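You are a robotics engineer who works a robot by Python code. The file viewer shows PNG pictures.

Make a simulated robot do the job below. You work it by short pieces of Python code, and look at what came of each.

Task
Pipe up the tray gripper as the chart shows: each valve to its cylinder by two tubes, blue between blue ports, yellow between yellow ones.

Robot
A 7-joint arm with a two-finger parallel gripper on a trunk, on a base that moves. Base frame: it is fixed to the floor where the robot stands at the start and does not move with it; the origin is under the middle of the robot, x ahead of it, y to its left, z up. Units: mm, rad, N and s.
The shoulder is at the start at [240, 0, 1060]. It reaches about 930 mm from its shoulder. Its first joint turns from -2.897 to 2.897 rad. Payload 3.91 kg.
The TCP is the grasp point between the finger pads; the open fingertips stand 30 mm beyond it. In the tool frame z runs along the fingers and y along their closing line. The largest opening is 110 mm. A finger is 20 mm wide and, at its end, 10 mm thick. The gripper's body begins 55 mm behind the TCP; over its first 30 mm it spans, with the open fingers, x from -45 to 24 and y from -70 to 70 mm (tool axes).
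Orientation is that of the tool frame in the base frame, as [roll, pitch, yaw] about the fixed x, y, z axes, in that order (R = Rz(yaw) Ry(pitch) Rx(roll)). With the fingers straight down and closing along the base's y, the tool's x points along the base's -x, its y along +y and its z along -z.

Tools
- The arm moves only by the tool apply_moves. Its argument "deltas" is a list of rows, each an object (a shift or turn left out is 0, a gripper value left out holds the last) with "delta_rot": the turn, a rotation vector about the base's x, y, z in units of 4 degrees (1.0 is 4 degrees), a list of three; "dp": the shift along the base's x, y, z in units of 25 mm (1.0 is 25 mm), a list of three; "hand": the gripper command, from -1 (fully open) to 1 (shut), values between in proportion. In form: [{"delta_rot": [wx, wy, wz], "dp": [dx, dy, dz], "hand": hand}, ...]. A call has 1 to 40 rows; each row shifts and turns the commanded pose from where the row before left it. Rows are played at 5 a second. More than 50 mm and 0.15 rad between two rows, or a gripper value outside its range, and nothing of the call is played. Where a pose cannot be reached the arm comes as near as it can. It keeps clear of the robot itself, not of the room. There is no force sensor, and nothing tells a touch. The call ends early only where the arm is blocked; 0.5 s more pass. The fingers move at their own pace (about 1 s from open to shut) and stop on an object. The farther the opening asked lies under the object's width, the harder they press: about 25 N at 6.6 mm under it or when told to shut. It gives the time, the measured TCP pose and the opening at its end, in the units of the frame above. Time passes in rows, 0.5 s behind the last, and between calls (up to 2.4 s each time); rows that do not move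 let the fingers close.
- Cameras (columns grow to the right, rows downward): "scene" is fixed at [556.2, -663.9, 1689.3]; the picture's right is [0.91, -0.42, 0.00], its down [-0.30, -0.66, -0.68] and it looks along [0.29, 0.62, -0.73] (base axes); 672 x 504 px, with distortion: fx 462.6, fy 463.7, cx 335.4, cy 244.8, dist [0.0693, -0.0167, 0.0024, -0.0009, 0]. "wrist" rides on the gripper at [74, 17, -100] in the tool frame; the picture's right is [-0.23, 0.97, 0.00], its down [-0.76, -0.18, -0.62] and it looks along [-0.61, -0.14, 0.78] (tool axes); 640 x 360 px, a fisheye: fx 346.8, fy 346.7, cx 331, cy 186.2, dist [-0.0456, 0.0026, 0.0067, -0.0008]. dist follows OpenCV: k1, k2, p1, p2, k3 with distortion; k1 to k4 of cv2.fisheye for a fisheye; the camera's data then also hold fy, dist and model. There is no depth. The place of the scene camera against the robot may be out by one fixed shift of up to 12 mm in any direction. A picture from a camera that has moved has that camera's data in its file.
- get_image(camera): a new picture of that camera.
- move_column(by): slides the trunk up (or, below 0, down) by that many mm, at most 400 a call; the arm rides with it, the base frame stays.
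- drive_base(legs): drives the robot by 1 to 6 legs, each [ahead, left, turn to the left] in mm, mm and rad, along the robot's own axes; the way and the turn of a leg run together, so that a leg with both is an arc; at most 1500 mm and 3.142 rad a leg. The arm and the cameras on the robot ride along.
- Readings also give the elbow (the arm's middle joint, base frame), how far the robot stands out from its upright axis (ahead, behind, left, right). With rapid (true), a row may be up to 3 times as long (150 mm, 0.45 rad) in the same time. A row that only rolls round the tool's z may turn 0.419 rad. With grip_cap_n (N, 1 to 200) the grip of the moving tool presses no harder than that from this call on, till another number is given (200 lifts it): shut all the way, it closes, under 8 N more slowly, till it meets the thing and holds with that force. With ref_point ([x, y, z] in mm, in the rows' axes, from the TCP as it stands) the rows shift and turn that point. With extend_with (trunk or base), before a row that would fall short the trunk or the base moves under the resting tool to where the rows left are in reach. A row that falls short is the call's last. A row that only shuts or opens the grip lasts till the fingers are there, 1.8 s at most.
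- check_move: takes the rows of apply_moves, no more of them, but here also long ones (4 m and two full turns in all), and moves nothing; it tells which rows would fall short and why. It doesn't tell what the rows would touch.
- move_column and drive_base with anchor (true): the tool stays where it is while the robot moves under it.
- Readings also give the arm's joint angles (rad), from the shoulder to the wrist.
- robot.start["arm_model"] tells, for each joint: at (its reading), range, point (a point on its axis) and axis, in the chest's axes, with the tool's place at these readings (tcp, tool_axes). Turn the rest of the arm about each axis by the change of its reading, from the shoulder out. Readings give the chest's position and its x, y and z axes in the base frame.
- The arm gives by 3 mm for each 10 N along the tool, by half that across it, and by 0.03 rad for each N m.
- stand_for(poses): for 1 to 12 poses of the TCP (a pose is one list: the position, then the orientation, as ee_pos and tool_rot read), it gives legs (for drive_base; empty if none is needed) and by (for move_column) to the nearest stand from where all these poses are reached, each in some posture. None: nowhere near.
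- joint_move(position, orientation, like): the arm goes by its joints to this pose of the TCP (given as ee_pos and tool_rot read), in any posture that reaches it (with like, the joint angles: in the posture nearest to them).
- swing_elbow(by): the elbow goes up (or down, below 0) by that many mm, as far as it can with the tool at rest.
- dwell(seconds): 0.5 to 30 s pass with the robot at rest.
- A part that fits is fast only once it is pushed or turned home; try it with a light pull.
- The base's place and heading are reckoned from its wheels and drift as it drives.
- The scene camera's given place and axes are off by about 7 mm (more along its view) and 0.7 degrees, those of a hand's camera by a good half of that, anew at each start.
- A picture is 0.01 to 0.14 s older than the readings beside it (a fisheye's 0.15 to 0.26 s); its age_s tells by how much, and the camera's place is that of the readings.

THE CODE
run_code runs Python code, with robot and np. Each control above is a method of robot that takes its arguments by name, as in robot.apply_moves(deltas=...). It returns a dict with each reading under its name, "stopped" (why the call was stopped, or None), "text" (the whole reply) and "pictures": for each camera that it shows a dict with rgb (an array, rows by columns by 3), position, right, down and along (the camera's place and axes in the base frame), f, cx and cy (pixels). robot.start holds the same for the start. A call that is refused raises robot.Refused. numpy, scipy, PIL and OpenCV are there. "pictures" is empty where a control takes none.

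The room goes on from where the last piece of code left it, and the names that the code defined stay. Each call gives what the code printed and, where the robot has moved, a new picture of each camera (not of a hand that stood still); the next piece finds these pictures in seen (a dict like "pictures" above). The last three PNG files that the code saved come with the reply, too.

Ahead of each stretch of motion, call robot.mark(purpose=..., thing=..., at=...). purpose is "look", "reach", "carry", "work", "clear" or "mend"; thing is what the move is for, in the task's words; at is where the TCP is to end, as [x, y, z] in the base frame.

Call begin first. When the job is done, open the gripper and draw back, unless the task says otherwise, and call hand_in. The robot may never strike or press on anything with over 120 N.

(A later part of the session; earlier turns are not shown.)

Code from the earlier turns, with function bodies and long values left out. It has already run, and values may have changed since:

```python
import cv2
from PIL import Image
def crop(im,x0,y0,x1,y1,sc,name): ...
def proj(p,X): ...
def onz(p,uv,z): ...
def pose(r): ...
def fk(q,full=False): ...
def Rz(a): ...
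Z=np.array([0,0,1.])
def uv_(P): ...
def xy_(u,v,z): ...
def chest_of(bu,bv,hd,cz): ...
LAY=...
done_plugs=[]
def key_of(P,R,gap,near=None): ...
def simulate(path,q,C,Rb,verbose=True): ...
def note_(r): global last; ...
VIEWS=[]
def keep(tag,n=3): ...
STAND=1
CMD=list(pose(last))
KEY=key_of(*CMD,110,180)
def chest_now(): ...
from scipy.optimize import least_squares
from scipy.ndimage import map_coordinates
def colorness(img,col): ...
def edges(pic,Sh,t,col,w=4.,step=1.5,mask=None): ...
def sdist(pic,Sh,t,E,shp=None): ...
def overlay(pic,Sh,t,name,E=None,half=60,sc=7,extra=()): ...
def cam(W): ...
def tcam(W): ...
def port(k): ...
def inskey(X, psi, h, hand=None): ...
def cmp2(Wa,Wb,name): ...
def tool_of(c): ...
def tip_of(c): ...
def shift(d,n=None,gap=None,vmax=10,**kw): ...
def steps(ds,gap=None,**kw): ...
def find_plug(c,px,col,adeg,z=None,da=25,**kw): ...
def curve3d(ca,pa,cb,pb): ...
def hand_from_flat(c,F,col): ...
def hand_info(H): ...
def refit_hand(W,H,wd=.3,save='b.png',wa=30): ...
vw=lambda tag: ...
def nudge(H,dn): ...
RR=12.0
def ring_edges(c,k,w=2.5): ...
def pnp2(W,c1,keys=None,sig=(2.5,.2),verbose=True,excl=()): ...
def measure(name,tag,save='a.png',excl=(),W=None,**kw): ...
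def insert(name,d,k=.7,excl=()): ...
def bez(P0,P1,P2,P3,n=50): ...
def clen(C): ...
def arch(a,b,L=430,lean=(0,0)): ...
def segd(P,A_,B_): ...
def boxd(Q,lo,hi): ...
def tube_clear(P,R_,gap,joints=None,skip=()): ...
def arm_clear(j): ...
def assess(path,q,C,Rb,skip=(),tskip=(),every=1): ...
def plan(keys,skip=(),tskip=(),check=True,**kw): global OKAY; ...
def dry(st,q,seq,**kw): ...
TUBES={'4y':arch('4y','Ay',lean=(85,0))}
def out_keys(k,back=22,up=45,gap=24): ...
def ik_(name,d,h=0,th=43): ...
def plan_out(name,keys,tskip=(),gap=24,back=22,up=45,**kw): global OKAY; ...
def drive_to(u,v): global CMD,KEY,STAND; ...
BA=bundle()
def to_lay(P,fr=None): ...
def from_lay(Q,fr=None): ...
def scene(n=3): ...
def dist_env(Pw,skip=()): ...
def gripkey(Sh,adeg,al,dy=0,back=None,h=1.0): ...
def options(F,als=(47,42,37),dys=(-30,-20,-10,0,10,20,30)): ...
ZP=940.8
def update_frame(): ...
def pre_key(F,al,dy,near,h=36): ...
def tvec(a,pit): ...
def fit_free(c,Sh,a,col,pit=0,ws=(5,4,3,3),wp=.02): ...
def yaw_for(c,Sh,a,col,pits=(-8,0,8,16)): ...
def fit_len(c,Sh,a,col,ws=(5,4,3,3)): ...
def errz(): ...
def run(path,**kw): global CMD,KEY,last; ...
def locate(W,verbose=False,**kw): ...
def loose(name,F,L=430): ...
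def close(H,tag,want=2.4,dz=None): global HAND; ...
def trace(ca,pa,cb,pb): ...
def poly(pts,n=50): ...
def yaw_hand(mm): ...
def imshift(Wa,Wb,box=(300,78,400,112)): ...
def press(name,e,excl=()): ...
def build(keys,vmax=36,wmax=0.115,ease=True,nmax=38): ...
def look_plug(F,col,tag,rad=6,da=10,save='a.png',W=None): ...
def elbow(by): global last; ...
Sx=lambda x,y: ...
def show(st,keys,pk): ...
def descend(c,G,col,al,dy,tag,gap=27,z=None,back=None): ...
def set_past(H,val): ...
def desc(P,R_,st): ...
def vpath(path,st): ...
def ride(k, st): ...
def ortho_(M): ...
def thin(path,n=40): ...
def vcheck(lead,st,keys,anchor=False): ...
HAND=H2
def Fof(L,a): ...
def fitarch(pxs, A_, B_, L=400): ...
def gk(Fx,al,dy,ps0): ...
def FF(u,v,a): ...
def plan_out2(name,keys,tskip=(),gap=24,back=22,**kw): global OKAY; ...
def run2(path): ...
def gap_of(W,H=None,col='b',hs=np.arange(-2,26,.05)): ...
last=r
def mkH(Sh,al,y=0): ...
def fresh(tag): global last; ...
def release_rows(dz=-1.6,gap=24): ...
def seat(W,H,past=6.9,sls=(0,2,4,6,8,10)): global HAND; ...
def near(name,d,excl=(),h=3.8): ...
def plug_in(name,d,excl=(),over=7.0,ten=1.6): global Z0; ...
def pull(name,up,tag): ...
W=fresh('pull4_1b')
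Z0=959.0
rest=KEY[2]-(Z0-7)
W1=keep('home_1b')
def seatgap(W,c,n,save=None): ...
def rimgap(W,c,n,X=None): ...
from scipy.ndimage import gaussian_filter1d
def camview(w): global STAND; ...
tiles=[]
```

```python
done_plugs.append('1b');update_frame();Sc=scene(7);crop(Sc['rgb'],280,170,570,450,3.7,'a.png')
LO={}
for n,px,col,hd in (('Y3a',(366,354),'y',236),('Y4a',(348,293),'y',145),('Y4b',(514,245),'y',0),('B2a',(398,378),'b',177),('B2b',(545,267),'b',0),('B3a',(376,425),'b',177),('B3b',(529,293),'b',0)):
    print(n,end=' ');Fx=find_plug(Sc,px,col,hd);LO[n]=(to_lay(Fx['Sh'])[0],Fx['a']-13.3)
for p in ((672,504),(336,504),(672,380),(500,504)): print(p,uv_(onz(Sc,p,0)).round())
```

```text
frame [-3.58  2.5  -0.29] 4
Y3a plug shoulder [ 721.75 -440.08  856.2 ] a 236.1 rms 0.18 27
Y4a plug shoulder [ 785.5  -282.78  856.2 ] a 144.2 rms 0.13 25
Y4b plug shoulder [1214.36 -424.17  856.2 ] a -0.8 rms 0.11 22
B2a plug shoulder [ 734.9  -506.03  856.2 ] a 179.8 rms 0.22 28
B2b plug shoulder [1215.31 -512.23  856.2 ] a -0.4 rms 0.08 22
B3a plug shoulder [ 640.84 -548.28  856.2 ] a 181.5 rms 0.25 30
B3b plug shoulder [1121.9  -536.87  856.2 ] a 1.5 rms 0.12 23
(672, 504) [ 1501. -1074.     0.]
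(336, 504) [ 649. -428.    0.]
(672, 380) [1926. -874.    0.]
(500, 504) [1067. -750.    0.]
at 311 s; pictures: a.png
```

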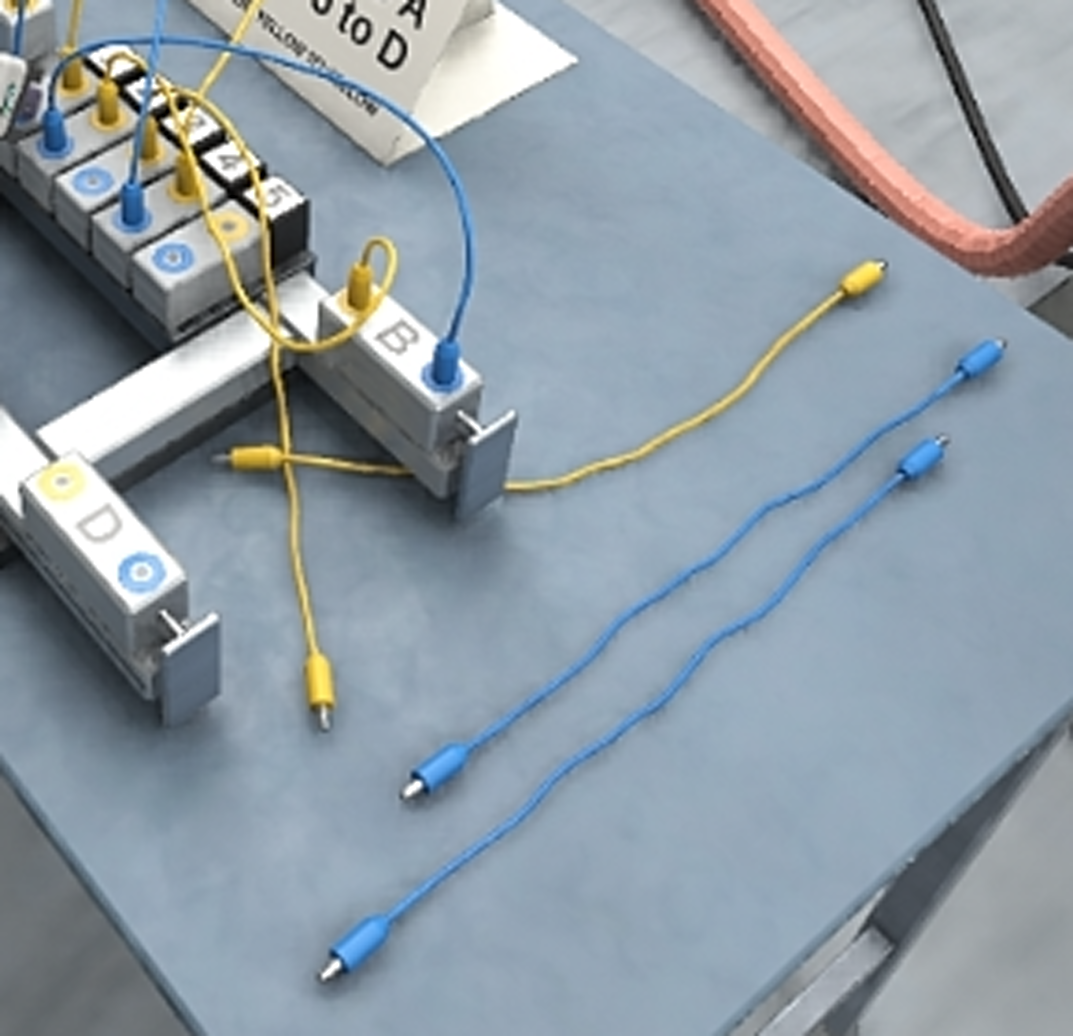

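```python
TUBES['Cb']=poly([(665,143,971),(675,135,1030),(715,100,1090),(765,55,1120),(810,5,1095),(820,-18,1030),(812,-25,971)])
def LF(n): return Fof(*LO[n])
HH=mkH([7,0,37.5],45)
def ik_(n,ps,h=-14): return inskey(port(n),ps,h,HH)
lead=out_keys(KEY)[:1]+[[765,-50,1060,208,30,30],[715,-60,1190,270,0,32]]
def up(k,dz=90,dth=0): return [k[0],k[1],k[2]+dz,k[3],k[4]*(1-dth),k[5]]
def seqs():
    b2b=gk(LF('B2b'),45,0,360);k3=ik_('3b',535);b2a=gk(FF(775,-445,265),45,10,270);kEb=ik_('Eb',235)
    y3a=gk(LF('Y3a'),45,10,250);kEy=ik_('Ey',245);y4b=gk(LF('Y4b'),45,0,360);k5y=ik_('5y',540);y4a=gk(FF(800,-500,260),45,10,270);kDy=ik_('Dy',295)
    b3b=gk(LF('B3b'),45,0,360);k5b=ik_('5b',545);b3a=gk(FF(670,-500,245),45,10,255);kDb=ik_('Db',305)
    return [('B2b',[[1150,-520,1000,350,-35,32],b2b]),('3b',[[1150,-510,1000,365,-35,0],[900,-450,1090,430,-5,0],[775,-200,1090,510,30,0],k3]),
     ('B2a',[[740,-130,1080,500,20,30],[740,-330,1100,370,-10,30],up(b2a,50),b2a]),('Eb',[up(b2a,120,.2),[680,-200,1100,245,20,0],kEb]),
     ('Y3a',[[650,-150,1080,238,25,30],up(y3a,110,.3),y3a]),('Ey',[up(y3a,130,.3),[670,-220,1080,247,25,0],kEy]),
     ('Y4b',[[680,-260,1080,260,25,30],[1000,-500,1120,330,-15,30],y4b]),('5y',[[1100,-520,1000,370,-30,0],[850,-560,1130,430,-5,0],[780,-300,1080,520,30,0],k5y]),
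     ('B3b',[[780,-260,1080,520,25,30],[900,-500,1100,410,-15,30],b3b]),('5b',[[1050,-530,1000,370,-30,0],[800,-450,1080,450,0,0],[750,-260,1050,530,35,0],k5b]),
     ('Y4a',[[740,-230,1070,520,25,30],[750,-400,1100,380,-10,30],up(y4a,50),y4a]),('Dy',[up(y4a,130,.3),[700,-350,1070,290,25,0],kDy]),
     ('B3a',[[700,-370,1060,285,25,30],up(b3a,100,.3),b3a]),('Db',[up(b3a,130,.3),[690,-420,1060,295,25,0],kDb])]
def tryst(st,verbose=True):
    p0=build([KEY]+lead);q=simulate(p0,np.array(last['joint angles']),*chest_now(),False)[0][-1];k0=ride(lead[-1],st);C,Rb=chest_of(*st);print('---',st)
    for n,keys in seqs():
        p=build([k0]+keys);qs,err,wm=simulate(p,q,C,Rb,False);q=qs[-1];k0=keys[-1];Q=np.array(qs);j=fk(q,True)[2]@Rb.T+C
        print('%-4s rows %d err %.0f margin %s q1min %.2f q4max %.2f'%(n,len(p),err,wm,Q[:,0].min(),Q[:,3].max()),'q',np.round(q,1),'elbow',uv_(j[3]).round())
for st in [(200,-620,-13.3,1146),(200,-700,0,1146),(190,-760,10,1146)]: tryst(st)
```

```text
--- (200, -620, -13.3, 1146)
B2b  rows 20 err 0 margin (0.15, 2, 0) q1min -1.25 q4max 1.71 q [-1.1  1.4  1.7  1.2  2.   0.7 -0.5] elbow [ 691. -432. 1083.]
3b   rows 36 err 0 margin (0.28, 6, 18) q1min -2.09 q4max 1.68 q [-2.1  1.4  1.5  1.3  1.2  1.  -2.3] elbow [ 365. -322. 1100.]
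B2a  rows 38 err 0 margin (0.22, 6, 10) q1min -2.16 q4max 2.02 q [-2.   1.2  1.5  1.7  1.2  1.6  1.5] elbow [ 408. -339. 1013.]
Eb   rows 21 err 0 margin (0.24, 6, 8) q1min -2.45 q4max 1.91 q [-2.4  1.5  1.6  1.9  2.2  1.   2.4] elbow [ 244. -367. 1111.]
Y3a  rows 19 err 0 margin (0.29, 6, 15) q1min -2.45 q4max 1.90 q [-1.9  1.5  1.8  1.6  1.   1.7  2. ] elbow [ 444. -316. 1101.]
Ey   rows 19 err 0 margin (0.29, 2, 9) q1min -2.45 q4max 2.12 q [-2.5  1.6  1.7  2.1  2.3  1.1  1.9] elbow [ 241. -367. 1149.]
Y4b  rows 29 err 0 margin (0.23, 2, 11) q1min -2.44 q4max 2.15 q [-1.1  1.4  1.6  1.   1.8  0.7 -0.1] elbow [ 680. -422. 1076.]
5y   rows 38 err 0 margin (0.23, 7, 37) q1min -2.21 q4max 1.93 q [-2.1  1.5  1.6  1.6  1.4  0.8 -2.8] elbow [ 350. -324. 1111.]
B3b  rows 35 err 0 margin (0.24, 7, 0) q1min -2.16 q4max 1.92 q [-1.3  1.4  1.8  1.6  2.3  0.8 -0.9] elbow [ 630. -378. 1091.]
5b   rows 36 err 0 margin (0.11, 7, 35) q1min -2.33 q4max 1.96 q [-2.2  1.5  1.6  1.8  1.5  0.8 -2.9] elbow [ 307. -336. 1118.]
Y4a  rows 39 err 0 margin (0.17, 7, 0) q1min -2.25 q4max 2.18 q [-1.9  1.2  1.5  1.7  1.2  1.6  1.5] elbow [ 442. -342. 1004.]
Dy   rows 19 err 0 margin (0.17, 2, 14) q1min -2.05 q4max 2.22 q [-1.9  1.9  1.9  2.2  1.9  1.8  0.6] elbow [ 421. -333. 1265.]
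B3a  rows 19 err 0 margin (0.18, 2, 3) q1min -2.14 q4max 2.26 q [-2.1  1.4  1.8  1.9  1.1  1.6  1.8] elbow [ 359. -329. 1068.]
Db   rows 20 err 0 margin (0.09, 2, 15) q1min -2.18 q4max 2.31 q [-1.8  2.   1.9  2.2  1.7  1.8  0.3] elbow [ 476. -343. 1282.]
--- (200, -700, 0, 1146)
B2b  rows 18 err 0 margin (0.15, 2, 0) q1min -1.24 q4max 1.71 q [-0.9  1.4  1.7  1.1  2.   0.7 -0.4] elbow [ 688. -447. 1084.]
3b   rows 36 err 0 margin (0.28, 6, 18) q1min -1.83 q4max 1.66 q [-1.8  1.4  1.5  1.2  1.2  1.1 -2.2] elbow [ 385. -345. 1104.]
B2a  rows 38 err 0 margin (0.21, 6, 9) q1min -1.96 q4max 1.97 q [-1.7  1.2  1.5  1.6  1.1  1.6  1.6] elbow [ 412. -360. 1025.]
Eb   rows 21 err 0 margin (0.25, 6, 8) q1min -2.20 q4max 1.83 q [-2.2  1.5  1.6  1.8  2.1  0.9  2.4] elbow [ 255. -389. 1116.]
Y3a  rows 19 err 0 margin (0.26, 6, 15) q1min -2.20 q4max 1.84 q [-1.6  1.5  1.8  1.5  1.   1.7  2.1] elbow [ 449. -341. 1106.]
Ey   rows 19 err 0 margin (0.27, 6, 1) q1min -2.22 q4max 2.05 q [-2.2  1.6  1.7  2.   2.3  1.1  2. ] elbow [ 247. -392. 1149.]
Y4b  rows 29 err 0 margin (0.23, 2, 11) q1min -2.21 q4max 2.09 q [-0.9  1.4  1.6  0.9  1.8  0.7 -0. ] elbow [ 681. -443. 1074.]
5y   rows 38 err 0 margin (0.23, 2, 17) q1min -1.98 q4max 1.91 q [-1.9  1.5  1.5  1.5  1.3  0.9 -2.7] elbow [ 360. -348. 1112.]
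B3b  rows 35 err 0 margin (0.25, 2, 21) q1min -1.92 q4max 1.92 q [-1.1  1.4  1.7  1.6  2.3  0.8 -0.8] elbow [ 621. -395. 1087.]
5b   rows 36 err 0 margin (0.21, 7, 35) q1min -2.09 q4max 1.94 q [-2.   1.5  1.6  1.7  1.4  0.8 -2.8] elbow [ 318. -360. 1120.]
Y4a  rows 39 err 0 margin (0.26, 7, 0) q1min -2.01 q4max 2.13 q [-1.7  1.2  1.5  1.7  1.2  1.6  1.5] elbow [ 443. -363. 1015.]
Dy   rows 19 err 0 margin (0.17, 2, 14) q1min -1.86 q4max 2.19 q [-1.7  1.9  1.9  2.2  2.   1.7  0.7] elbow [ 412. -358. 1260.]
B3a  rows 19 err 0 margin (0.19, 2, 3) q1min -1.95 q4max 2.22 q [-1.9  1.4  1.8  1.9  1.   1.6  1.8] elbow [ 361. -353. 1076.]
Db   rows 20 err 0 margin (0.09, 2, 15) q1min -1.99 q4max 2.28 q [-1.6  2.   1.9  2.2  1.7  1.8  0.4] elbow [ 463. -365. 1280.]
--- (190, -760, 10, 1146)
B2b  rows 17 err 0 margin (0.15, 2, 0) q1min -1.22 q4max 1.70 q [-0.7  1.4  1.7  1.   1.9  0.6 -0.3] elbow [ 684. -476. 1084.]
3b   rows 36 err 0 margin (0.28, 6, 19) q1min -1.58 q4max 1.57 q [-1.6  1.5  1.4  1.   1.1  1.1 -2.2] elbow [ 401. -360. 1107.]
B2a  rows 38 err 0 margin (0.19, 6, 9) q1min -1.75 q4max 1.89 q [-1.5  1.2  1.5  1.5  1.1  1.7  1.6] elbow [ 417. -375. 1033.]
Eb   rows 21 err 0 margin (0.25, 6, 8) q1min -1.96 q4max 1.74 q [-2.   1.5  1.6  1.7  2.1  0.9  2.5] elbow [ 260. -397. 1122.]
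Y3a  rows 19 err 0 margin (0.23, 6, 16) q1min -1.96 q4max 1.75 q [-1.4  1.5  1.8  1.4  1.   1.8  2.1] elbow [ 453. -361. 1106.]
Ey   rows 19 err 0 margin (0.24, 6, 1) q1min -1.99 q4max 1.97 q [-2.   1.6  1.7  2.   2.3  1.1  2. ] elbow [ 250. -401. 1153.]
Y4b  rows 29 err 0 margin (0.24, 2, 12) q1min -1.99 q4max 2.01 q [-0.7  1.4  1.5  0.8  1.7  0.7  0.1] elbow [ 685. -480. 1073.]
5y   rows 38 err 0 margin (0.23, 2, 17) q1min -1.75 q4max 1.85 q [-1.6  1.5  1.5  1.4  1.3  0.9 -2.6] elbow [ 368. -363. 1112.]
B3b  rows 35 err 0 margin (0.25, 2, 20) q1min -1.69 q4max 1.85 q [-0.9  1.4  1.7  1.5  2.2  0.8 -0.7] elbow [ 612. -416. 1085.]
5b   rows 36 err 0 margin (0.26, 7, 35) q1min -1.86 q4max 1.87 q [-1.8  1.5  1.6  1.6  1.4  0.8 -2.7] elbow [ 324. -372. 1120.]
Y4a  rows 39 err 0 margin (0.27, 6, 14) q1min -1.78 q4max 2.06 q [-1.4  1.2  1.5  1.6  1.1  1.6  1.6] elbow [ 445. -379. 1023.]
Dy   rows 19 err 0 margin (0.17, 2, 14) q1min -1.65 q4max 2.11 q [-1.5  1.9  1.9  2.1  2.   1.7  0.8] elbow [ 406. -375. 1256.]
B3a  rows 19 err 0 margin (0.2, 2, 3) q1min -1.75 q4max 2.15 q [-1.7  1.4  1.8  1.8  1.   1.7  1.9] elbow [ 363. -369. 1080.]
Db   rows 20 err 0 margin (0.1, 2, 15) q1min -1.79 q4max 2.21 q [-1.4  2.   1.9  2.2  1.7  1.8  0.5] elbow [ 454. -382. 1275.]
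at 311 s; pictures: none, as the robot has not moved
```

```python
sq=np.array([xy_(190+400*np.cos(a),-770+400*np.sin(a),0) for a in np.linspace(0,2*np.pi,60)]);sc=[]
for i,w in enumerate(VIEWS):
    c=cam(w);d=(sq-c['position']);ok=(d@c['along'])/np.linalg.norm(d,axis=1)>.45
    if ok.sum()<20: continue
    Q=proj(c,sq);v=ok&(Q[:,0]>0)&(Q[:,0]<640)&(Q[:,1]>0)&(Q[:,1]<240);sc.append((int(v.sum()),i,w['tag'],w['stand']))
sc.sort(reverse=True);print(sc[:14])
ims=[];used=set()
for n_,i,tg,s_ in sc:
    key=tg.split('_')[-1]
    if key in used: continue
    used.add(key);w=VIEWS[i];im=w['rgb'].copy()
    for x,y in proj(cam(w),sq): cv2.circle(im,(int(x),int(y)),2,(255,0,0),-1)
    ims.append(im)
    if len(ims)==4: break
Image.fromarray(np.vstack([np.hstack(ims[:2]),np.hstack(ims[2:4])])).save('a.png')
```

```text
[(60, 79, 'held_Y1b', 3), (60, 78, 'low_Y1b', 3), (60, 77, 'pre_Y1b', 3), (60, 23, 'drive2', 2), (60, 22, 'way3', 1), (53, 88, 'held_B5a', 4), (53, 87, 'low_B5a', 4), (52, 85, 'after1y', 3), (49, 86, 'pre_B5a', 4), (43, 50, 'pre6b', 2), (43, 49, 'pre6', 2), (42, 52, 'grip6', 2), (42, 51, 'at6', 2), (42, 3, 'pre1', 1)]
at 311 s; pictures: a.png
```

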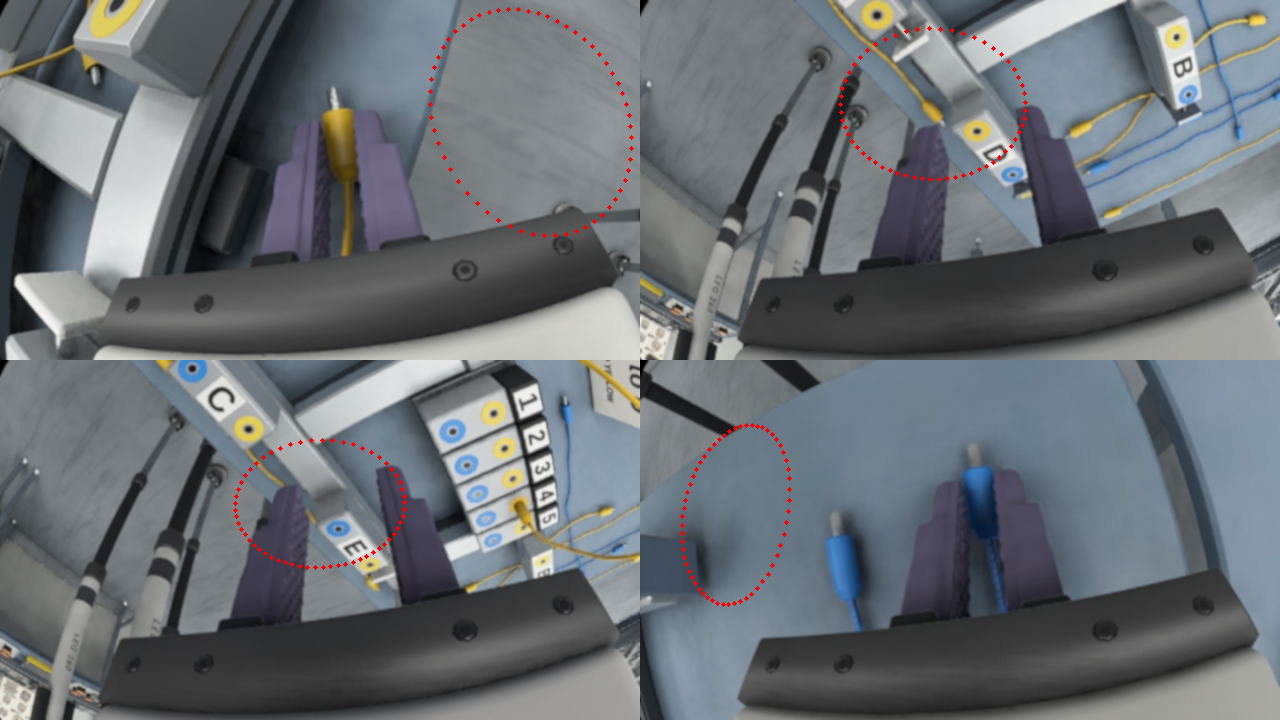

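```python
def drive_to(u,v,hd=None):
    global STAND,CMD,KEY
    x,y,h=last['robot x, y, heading'];th=0 if hd is None else np.radians(hd+13.3)-h
    d=Rz(h+th/2).T@(xy_(u,v,0)-[x,y,0])/np.sinc(th/2/np.pi);r=robot.drive_base(legs=[[float(d[0]),float(d[1]),float(th)]]);note_(r)
    STAND+=1;BA['fr']=np.r_[BA['fr'],BA['fr'][-1:]];P,R_=pose(r);KEY=key_of(P,R_,KEY[5],KEY[3]+np.degrees(th));CMD=[P,R_];print('base',uv_([*r['robot x, y, heading'][:2],0]),np.degrees(r['robot x, y, heading'][2])-13.3,'key',np.round(KEY,1))
wp=[[768,-48,1040,206,34,28],[725,-70,1180,265,2,32]]
robot.mark(purpose='clear',thing='blue tube end seated in valve 1',at=[float(x) for x in xy_(*wp[-1][:3])])
path=plan_out2('1b',wp,gap=21)
```

```text
15 rows; hand {'fing': (12.4, 'p2b', 0)} | tubes (8.1, 'Cb', 'fing', 0) | arm (141.8, 'E', 0) | ik err 0.0 margin (0.15, 2, 14) q [-1.2   2.02  1.23  1.73  1.09  1.83  0.76] elbow [ 485.  175. 1308.]
check: every row is in reach
at 311 s; pictures: scene, wrist
```

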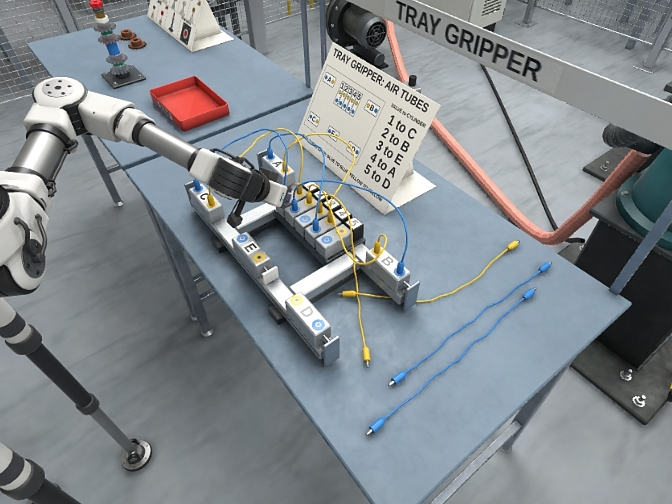

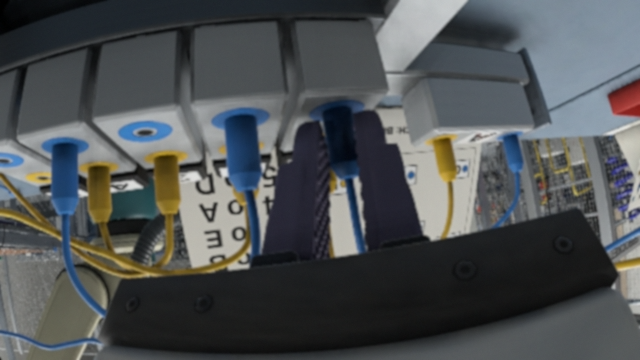

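```python
run(path);W=keep('after1b');ScA=scene(5);crop(ScA['rgb'],170,80,450,330,3.8,'a.png')
robot.mark(purpose='reach',thing='far end of the inner right blue tube',at=[float(x) for x in LF('B2b')['Sh']])
drive_to(190,-760,10);W=keep('st6');Image.fromarray(W['rgb']).save('b.png')
```

```text
t 315.0 gap 31.6 err uvz [-1.52 -0.06  0.01] elbow [ 488.  175. 1302.] q [-1.19  1.99  1.22  1.73  1.11  1.85  0.75]
t 321.3 stopped None gap 31.6 q [-1.189, 1.99, 1.218, 1.733, 1.11, 1.847, 0.75] elbow [ 534.14 -404.22 1302.4 ] chest z 1144.2
base [ 198.06 -756.14    0.  ] 10.248565379876833 key [ 847.1 -533.5 1179.4  288.5    2.2   32. ]
at 321 s; pictures: scene, wrist, a.png, b.png
```

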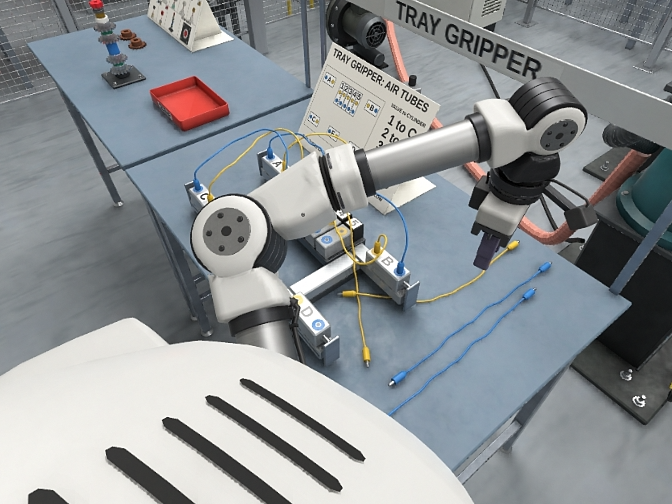

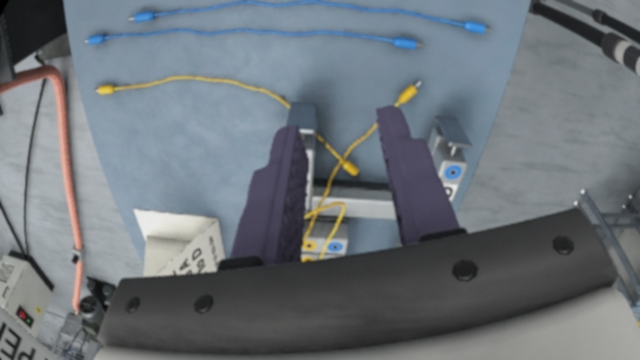

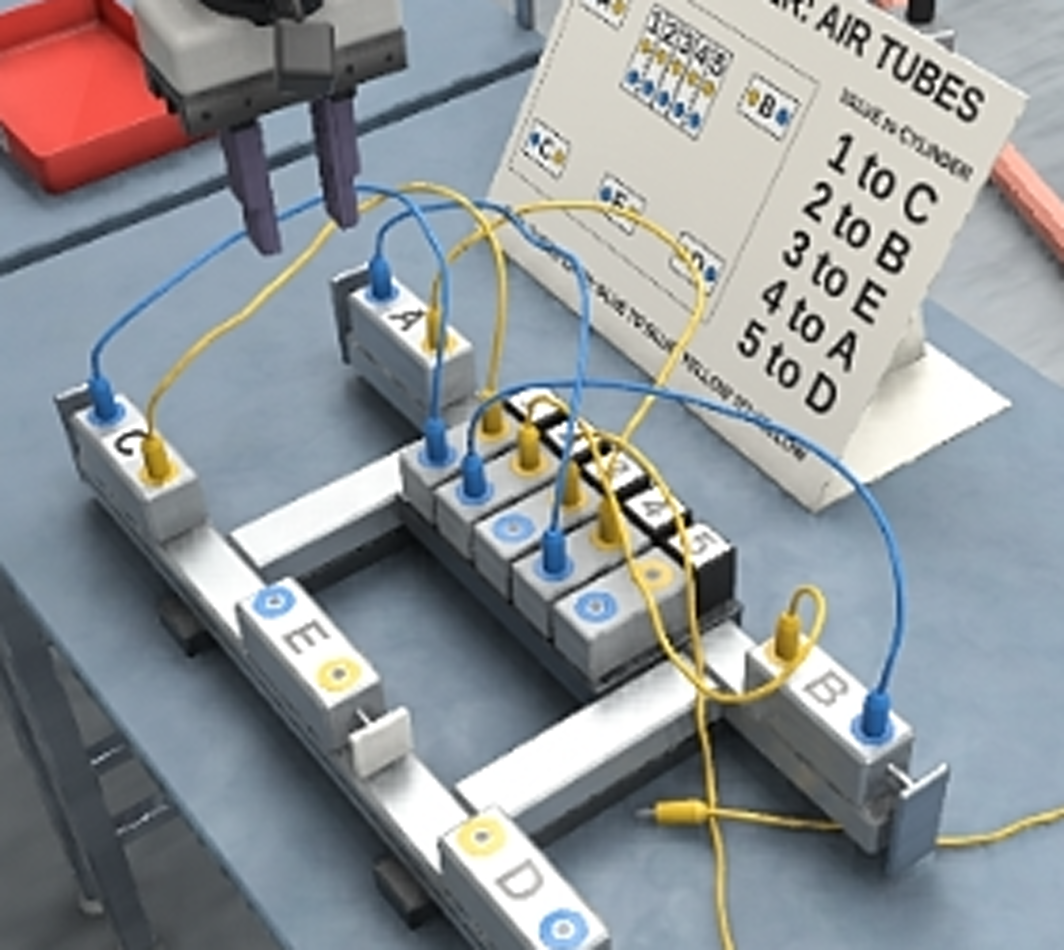

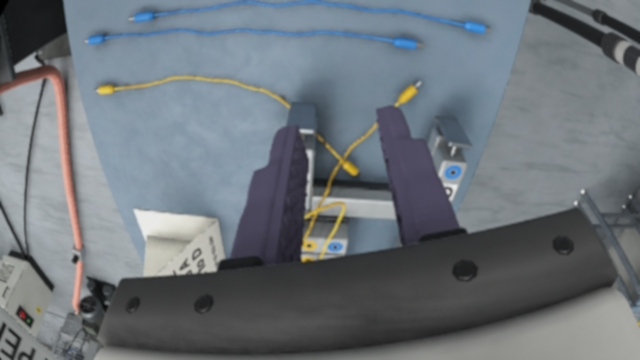

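```python
c=cam(W)
obs={}
for n,px in (('Db',(453.5,172)),('5b',(336,246)),('5y',(310,245))): obs[n]=(np.r_[LAY[n],ZP],onz(c,px,ZP))
for n,px,col in (('Y4b',(105,90),'y'),('B2b',(96,39),'b'),('B3b',(143,17),'b'),('B2a',(405,43),'b'),('B3a',(475,27),'b'),('Y3a',(407,94),'y')):
    Fx=find_plug(c,px,col,LO[n][1],da=6);obs[n]=(LO[n][0],Fx['Sh'])
def rs(x):
    BA['fr'][STAND]=x;return np.concatenate([(from_lay(L)-P)[:2] for L,P in obs.values()])
f=least_squares(rs,BA['fr'][STAND].copy(),loss='soft_l1');rs(f.x);print(f.x,np.round(f.fun,1))
```

```text
plug shoulder [1211.47 -407.9   856.2 ] a 1.6 rms 0.09 29
plug shoulder [1213.25 -495.7   856.2 ] a 0.6 rms 0.10 29
plug shoulder [1121.   -520.93  856.2 ] a 2.3 rms 0.17 35
plug shoulder [ 733.13 -493.16  856.2 ] a 179.9 rms 0.11 39
plug shoulder [ 640.26 -536.25  856.2 ] a 182.1 rms 0.08 36
plug shoulder [ 720.7 -428.7  856.2] a 235.2 rms 0.14 38
[-7.96 14.95  0.18] [-0.9 -0.4 -0.7  2.4 -0.4  1.5  1.1  0.   1.1 -0.2  0.2 -0.6  0.8 -0.6 -0.  -0.7 -0.7  0.5]
at 321 s; pictures: none, as the robot has not moved
```

```python
for k_ in TUBES: TUBES[k_]=TUBES[k_]+np.array([-3,10,0])
F=LF('B2b');GP=(45,0);k=pre_key(F,*GP,360)
path=plan([[1050,-520,1090,325,-20,32],[1180,-497,950,357,-43,32],k])
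if OKAY:
    run(path);W,c,G=look_plug(F,'b','pre_B2b',rad=8)
    W,c,G,H=descend(c,G,'b',45,0,'low_B2b',back=17.5)
```

```text
16 rows; hand {} | tubes (95.6, 'Bb', 'fore', 15) | arm (101.3, 'D', 15) | ik err 0.0 margin (0.18, 6, 0) q [-0.75  1.45  1.63  1.14  1.89  0.71 -0.34] elbow [ 678. -449. 1099.]
check: every row is in reach
t 324.8 gap 31.6 err uvz [ 0.69  0.3  -1.78] elbow [ 682. -452. 1115.] q [-0.74  1.49  1.7   1.14  1.84  0.66 -0.36]
plug shoulder [1213.67 -497.61  856.03] a 0.1 rms 0.05 z by length 852.4 by size 858.0 97
hand key [1194.93 -497.32  899.04  359.56  -45.03   32.  ] cmd [1194.69 -496.03  899.43  359.57  -45.     32.  ]
5 rows; hand {'fing': (0.9, 'table', 4)} | tubes (89.9, 'Bb', 'fore', 4) | arm (88.0, 'B', 4) | ik err 0.0 margin (0.68, 2, 0) q [-0.72  1.43  1.7   1.1   1.9   0.64 -0.36] elbow [ 683. -457. 1089.]
t 326.3 gap 27.9 err uvz [-1.17  0.42 -0.2 ] elbow [ 685. -455. 1093.] q [-0.72  1.44  1.72  1.1   1.88  0.62 -0.37]
plug shoulder [1214.22 -496.41  858.04] a -0.4 rms 0.08 z by length 855.6 by size 859.4 120
hand key [1197.75 -497.49  863.17  359.96  -45.09   27.  ] cmd [1197.42 -497.13  863.34  360.11  -45.     27.  ]
Sh [ 8.   -0.   37.29] alpha 45.09 | far corner: 17.9 behind, 7.6 past axis | near corner 3.7 behind
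at 326 s; pictures: scene, wrist, a.png
```

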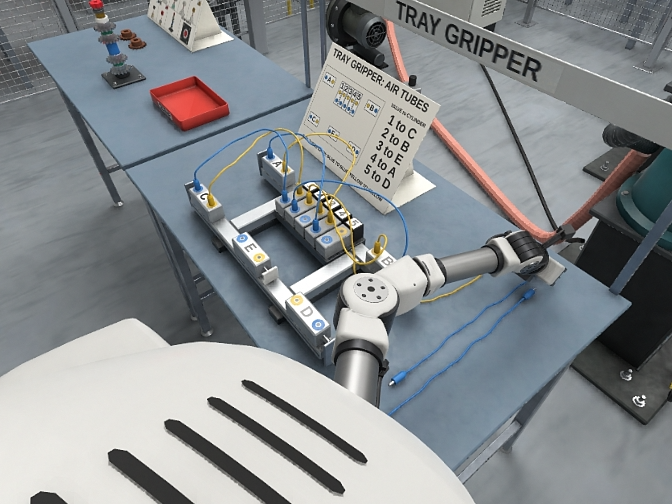

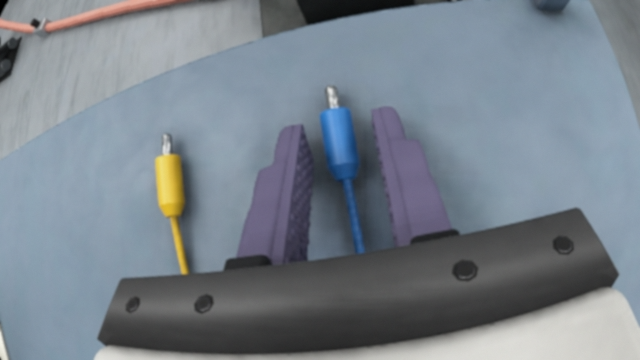

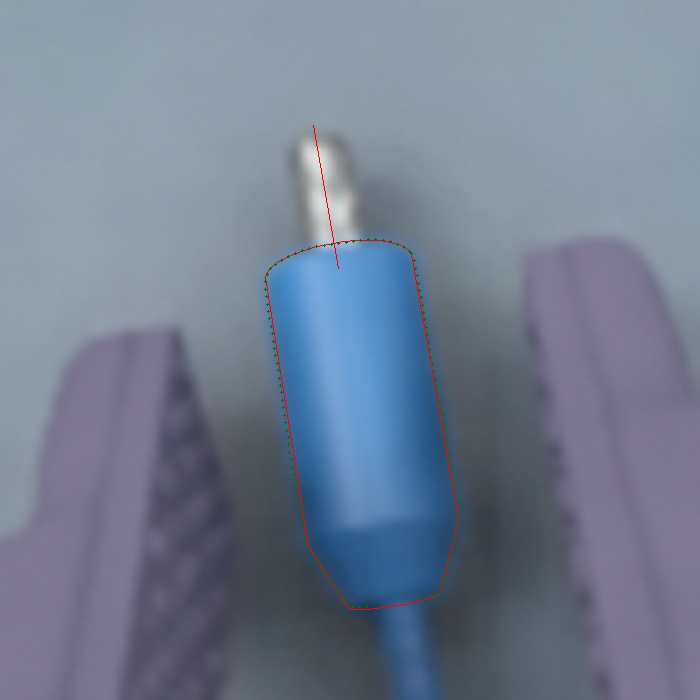

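```python
close(H,'held_B2b');set_past(HAND,6.9);hand_info(HAND)
for ps in (530,540,545):
    k=inskey(port('3b'),ps,17);k2=inskey(port('3b'),ps,-14)
    wp=[[1185,-497,925,361,-43,0],[1085,-500,1035,385,-26,0],[885,-440,1085,450,-4,0],[765,-250,1080,ps-22,27,0],[780,-108,1035,ps,43,0]]
    path=plan(wp+[k,k2],check=ps==540)
```

```text
t 327.2 stopped None gap 12.6 q [-0.721, 1.445, 1.723, 1.103, 1.883, 0.62, -0.372] elbow [ 685.2  -455.03 1093.2 ] chest z 1144.2
slide -0.44 lateral -0.08 toward camera 0.96 yaw 0.4 tilt -0.0 rms 0.10 n 104
Sh [ 8.65  0.02 36.02] alpha 45.09 | far corner: 17.4 behind, 9.0 past axis | near corner 3.3 behind
t [0.71 0.01 0.71]
Sh [ 7.7  -0.17 37.98] alpha 45.09 | far corner: 18.1 behind, 6.9 past axis | near corner 4.0 behind
36 rows; hand {'cam': (26.5, 'E', 35), 'fing': (3.6, 'valves', 35)} | tubes (15.7, 'Bb', 'fing', 34) | arm (99.1, 'B', 0) | ik err 0.0 margin (0.29, 6, 17) q [-1.51  1.44  1.38  0.89  1.11  1.23 -2.04] elbow [ 426. -355. 1104.]
37 rows; hand {'cam': (26.5, 'E', 36), 'fing': (3.6, 'valves', 36)} | tubes (17.9, 'Bb', 'fing', 34) | arm (99.2, 'B', 0) | ik err 0.0 margin (0.29, 2, 14) q [-1.61  1.44  1.42  1.09  1.2   1.06 -2.3 ] elbow [ 392. -358. 1101.]
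check: every row is in reach
38 rows; hand {'cam': (26.5, 'E', 37), 'fing': (3.6, 'valves', 37)} | tubes (17.5, 'Bb', 'fing', 35) | arm (99.2, 'B', 0) | ik err 0.0 margin (0.29, 2, 14) q [-1.64  1.45  1.45  1.17  1.25  0.99 -2.43] elbow [ 380. -359. 1103.]
at 327 s; pictures: scene, wrist, b.png
```

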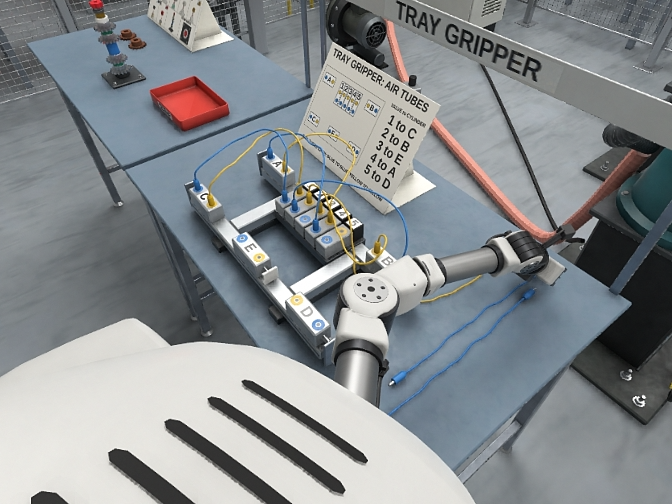

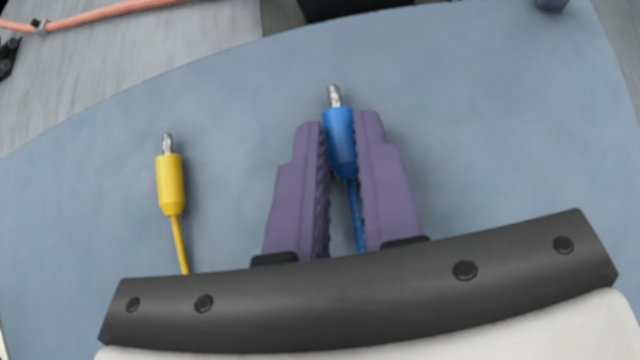

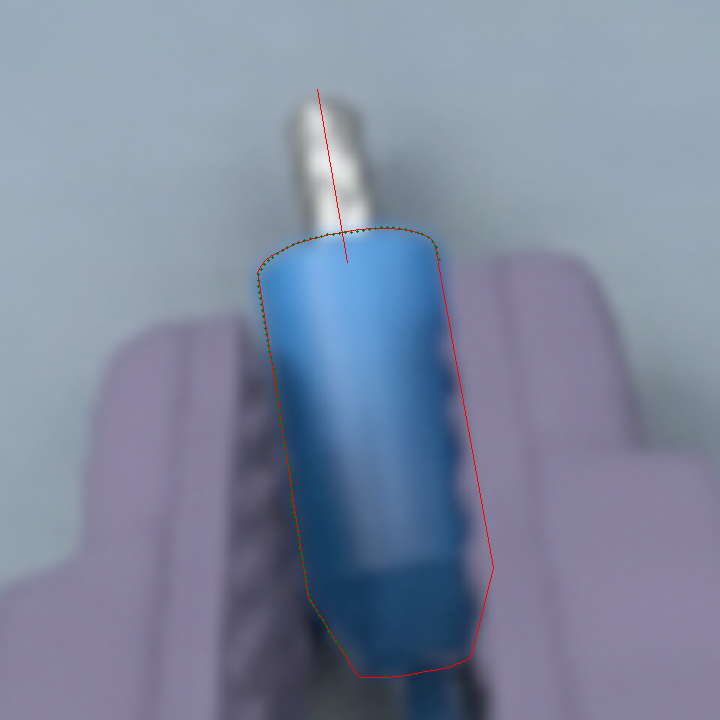

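```python
ps=535;k=inskey(port('3b'),ps,17)
wp=[[1185,-497,925,361,-43,0],[1085,-500,1035,385,-26,0],[885,-440,1085,450,-4,0],[760,-250,1080,ps-22,27,0],[778,-104,1035,ps,43,0]]
robot.mark(purpose='carry',thing='blue tube end to valve 3 blue port',at=[float(x) for x in xy_(*k[:3])])
path=plan(wp+[k])
if OKAY:
    run(path);W,c,d=measure('3b','pre_3b');Sc=scene();crop(Sc['rgb'],220,150,500,430,3.6,'b.png')
```

```text
36 rows; hand {'fing': (16.7, 'table', 0)} | tubes (18.2, 'Bb', 'fing', 35) | arm (99.1, 'B', 0) | ik err 0.0 margin (0.29, 6, 17) q [-1.56  1.48  1.38  1.    1.14  1.17 -2.19] elbow [ 407. -355. 1117.]
check: every row is in reach
t 334.8 gap 12.6 err uvz [ 0.19  0.38 -0.54] elbow [ 407. -355. 1118.] q [-1.57  1.48  1.39  1.    1.13  1.17 -2.19]
pnp2 {'3b': 64, '5b': 64, '5y': 64} shift [-6.23  3.01  4.05] rot [-0.04  0.07 -0.14] bias [-0.02  0.  ] med 0.08 sd [0.43 0.3  0.3 ]
tip - port [-5.25  1.96 20.93] (away from camera -5.40, sideways 1.50) axis deg [-0.1   0.25]
at 335 s; pictures: scene, wrist, a.png, b.png
```

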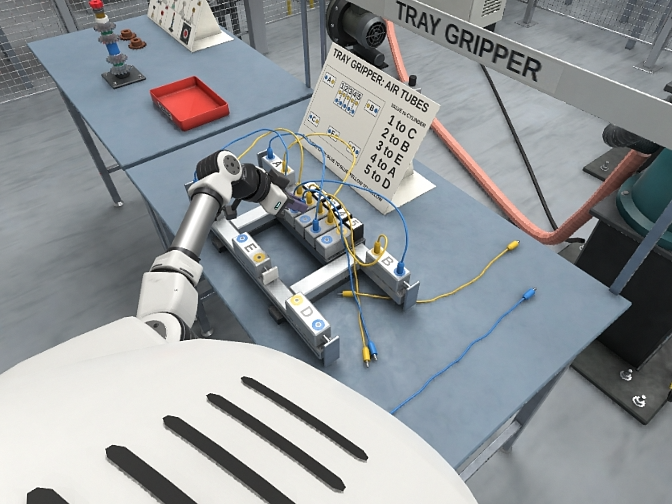

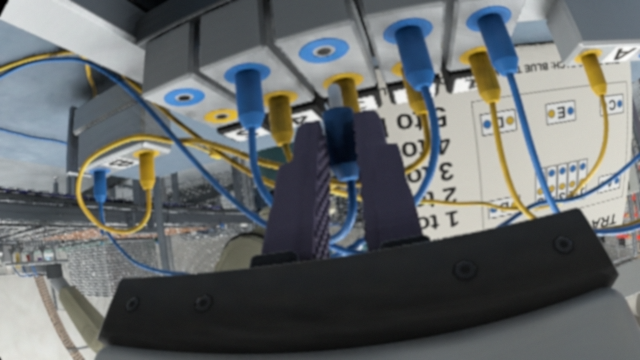

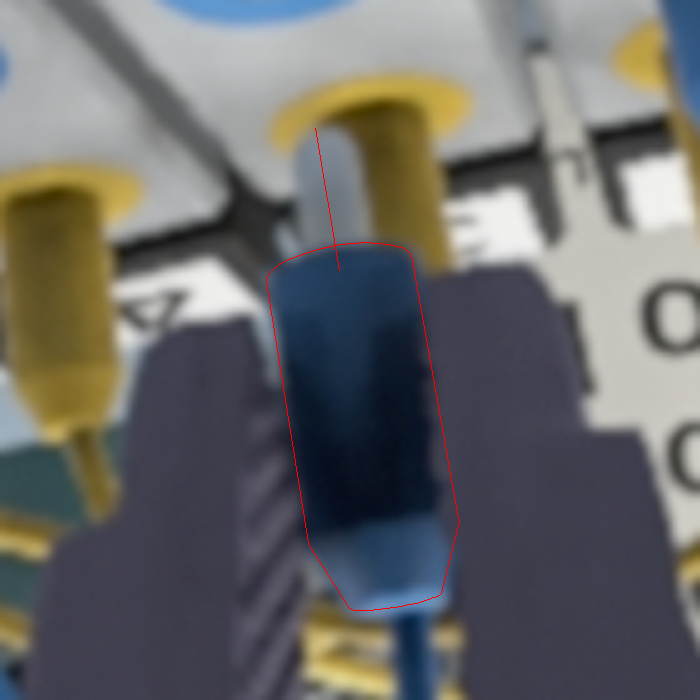

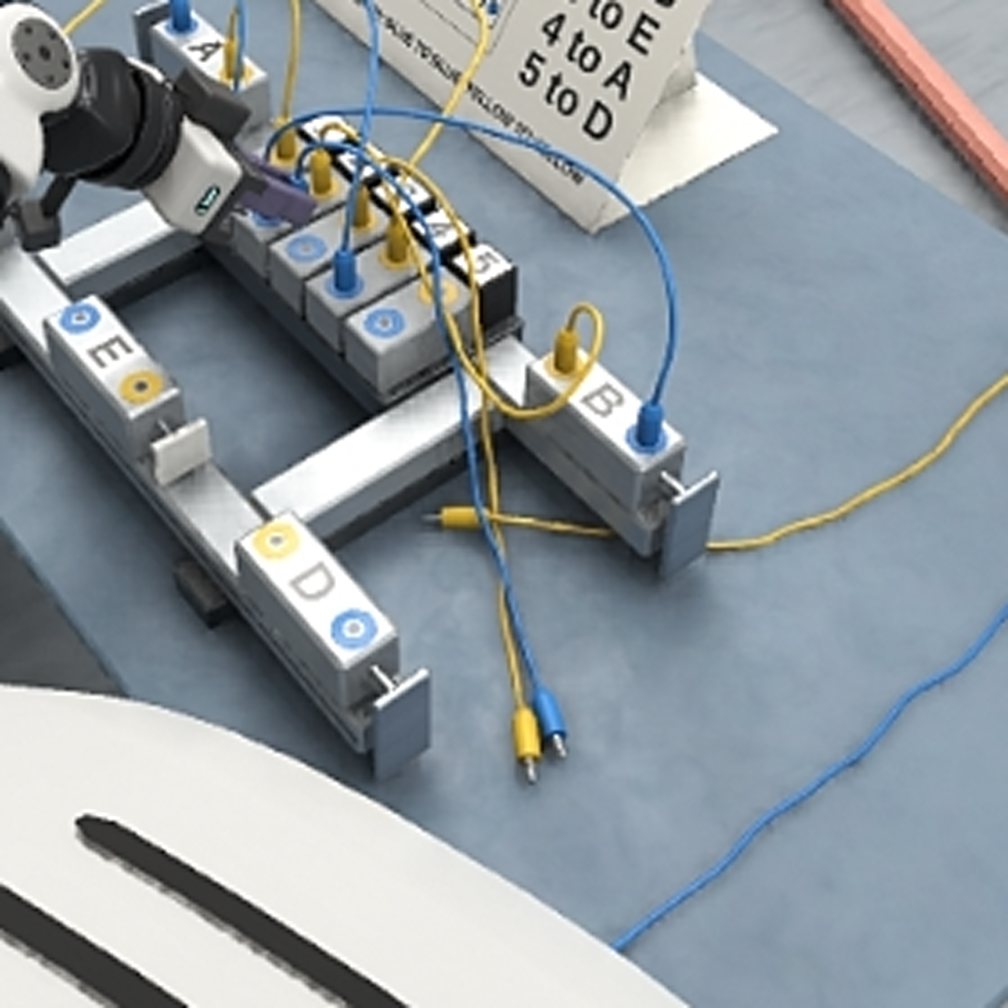

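```python
yaw_hand(.7);W,c,d=measure('3b','pre_3b',W=W,save=None);d=d-np.array([0,0,1.5])
r=plug_in('3b',d)
```

```text
pnp2 {'3b': 64, '5b': 64, '5y': 64} shift [-6.23  3.01  4.05] rot [-0.04  0.07 -0.14] bias [-0.02  0.  ] med 0.08 sd [0.43 0.3  0.3 ]
tip - port [-5.19  2.66 20.94] (away from camera -5.40, sideways 2.20) axis deg [0.02 1.53]
t 335.7 gap 12.6 err uvz [0.12 0.21 1.3 ] elbow [ 407. -355. 1112.] q [-1.56  1.46  1.4   1.    1.14  1.15 -2.18]
pnp2 {'3b': 59, '5b': 64, '5y': 52} shift [-1.4   3.41  0.22] rot [-0.06 -0.27 -0.18] bias [0.03 0.12] med 0.09 sd [0.47 0.28 0.36]
tip - port [2.48 0.92 0.99] (away from camera 2.39, sideways 1.14) axis deg [-0.17  1.42]
t 336.9 gap 12.6 err uvz [ 0.   -0.46  3.09] elbow [ 410. -355. 1111.] q [-1.56  1.45  1.41  1.    1.14  1.15 -2.18]
pnp2 {'3b': 58, '5b': 64, '5y': 56} shift [-2.17  3.03 -1.74] rot [-0.07 -0.04 -0.1 ] bias [0.06 0.14] med 0.09 sd [0.4  0.27 0.32]
tip - port [ 0.15  0.43 -5.17] (away from camera 0.11, sideways 0.44) axis deg [-0.03  1.52]
gap in 9.05000000000001
t 337.9 gap 12.6 err uvz [-1.1  -1.22  7.49] elbow [ 409. -356. 1104.] q [-1.57  1.43  1.41  1.    1.14  1.13 -2.16]
home gap 2.90  neutral by picture 957.9 by reading 958.5
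NOT HOME?
at 338 s; pictures: scene, wrist, a.png, b.png
```

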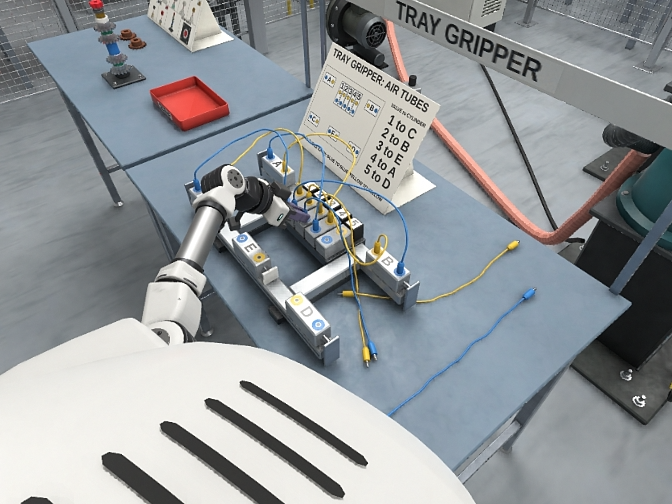

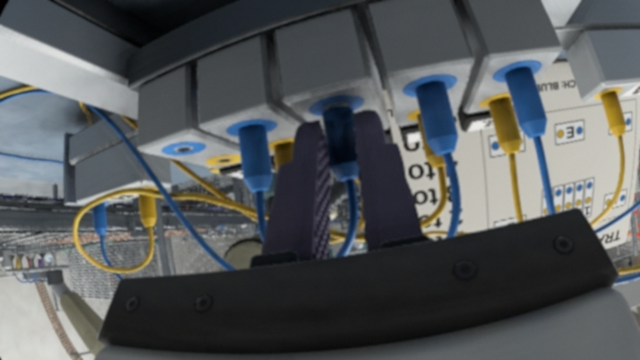

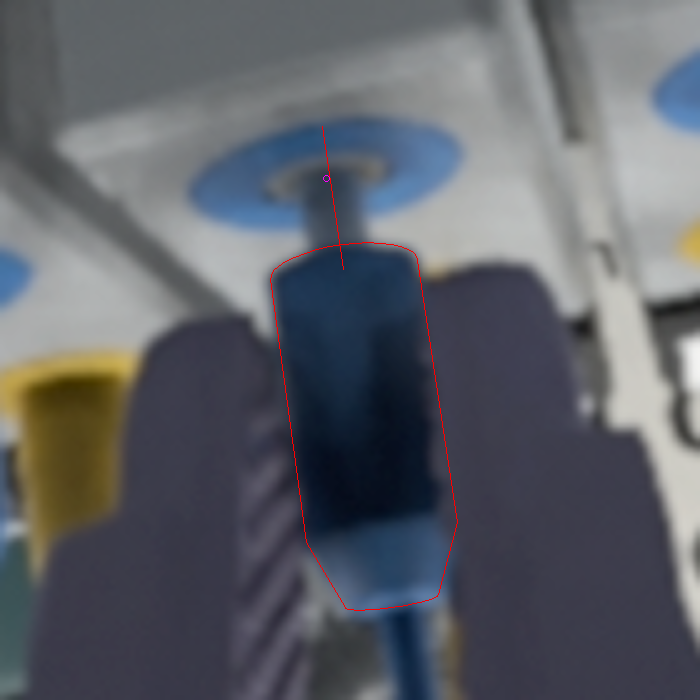

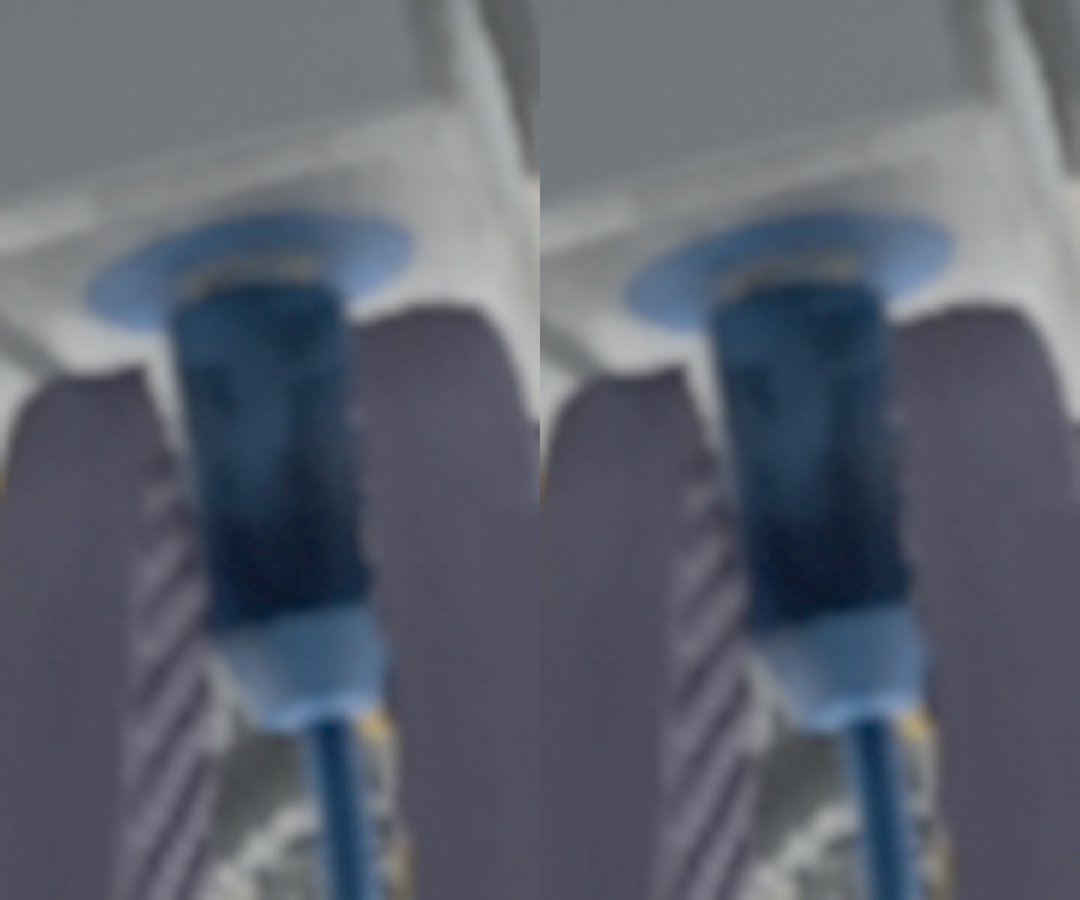

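```python
W1=fresh('home_3b');g1=gap_of(W1)[0];print(g1,key_of(W1['P'],W1['R'],0,535)[2],KEY[2])
def pull(name,up,tag):
    steps([[0,0,up*f] for f in((.45,.4,.15,0,0) if up>4 else (.7,.3,0,0))]);W=keep(tag);W1=vw('home_'+name);col=name[1]
    g,g1=gap_of(W,col=col)[0],gap_of(W1,col=col)[0];k=key_of(W['P'],W['R'],0,KEY[3])
    print('HOLDS' if g-g1<.5 and g<.7 else 'SLID','gap %.2f rise %.2f tension %.1f read err %.1f dtheta %.2f'%(g,g-g1,KEY[2]-Z0,k[2]-KEY[2],k[4]-KEY[4]));cmp2(W1,W,'b.png');return g-g1
if g1<.7:
    Z0=958.2;r=pull('3b',Z0+1.6-KEY[2],'pull_3b')
Sc=scene(5);crop(Sc['rgb'],335,315,405,385,14,'a.png')
```

```text
-0.04999999999999827 958.5467091469918 950.9288181148618
t 339.5 gap 12.6 err uvz [-0.59 -1.24 -0.98] elbow [ 409. -358. 1102.] q [-1.57  1.44  1.42  1.01  1.15  1.14 -2.18]
HOLDS gap 0.10 rise 0.15 tension 1.6 read err -1.1 dtheta -0.39
at 340 s; pictures: scene, wrist, b.png, a.png
```

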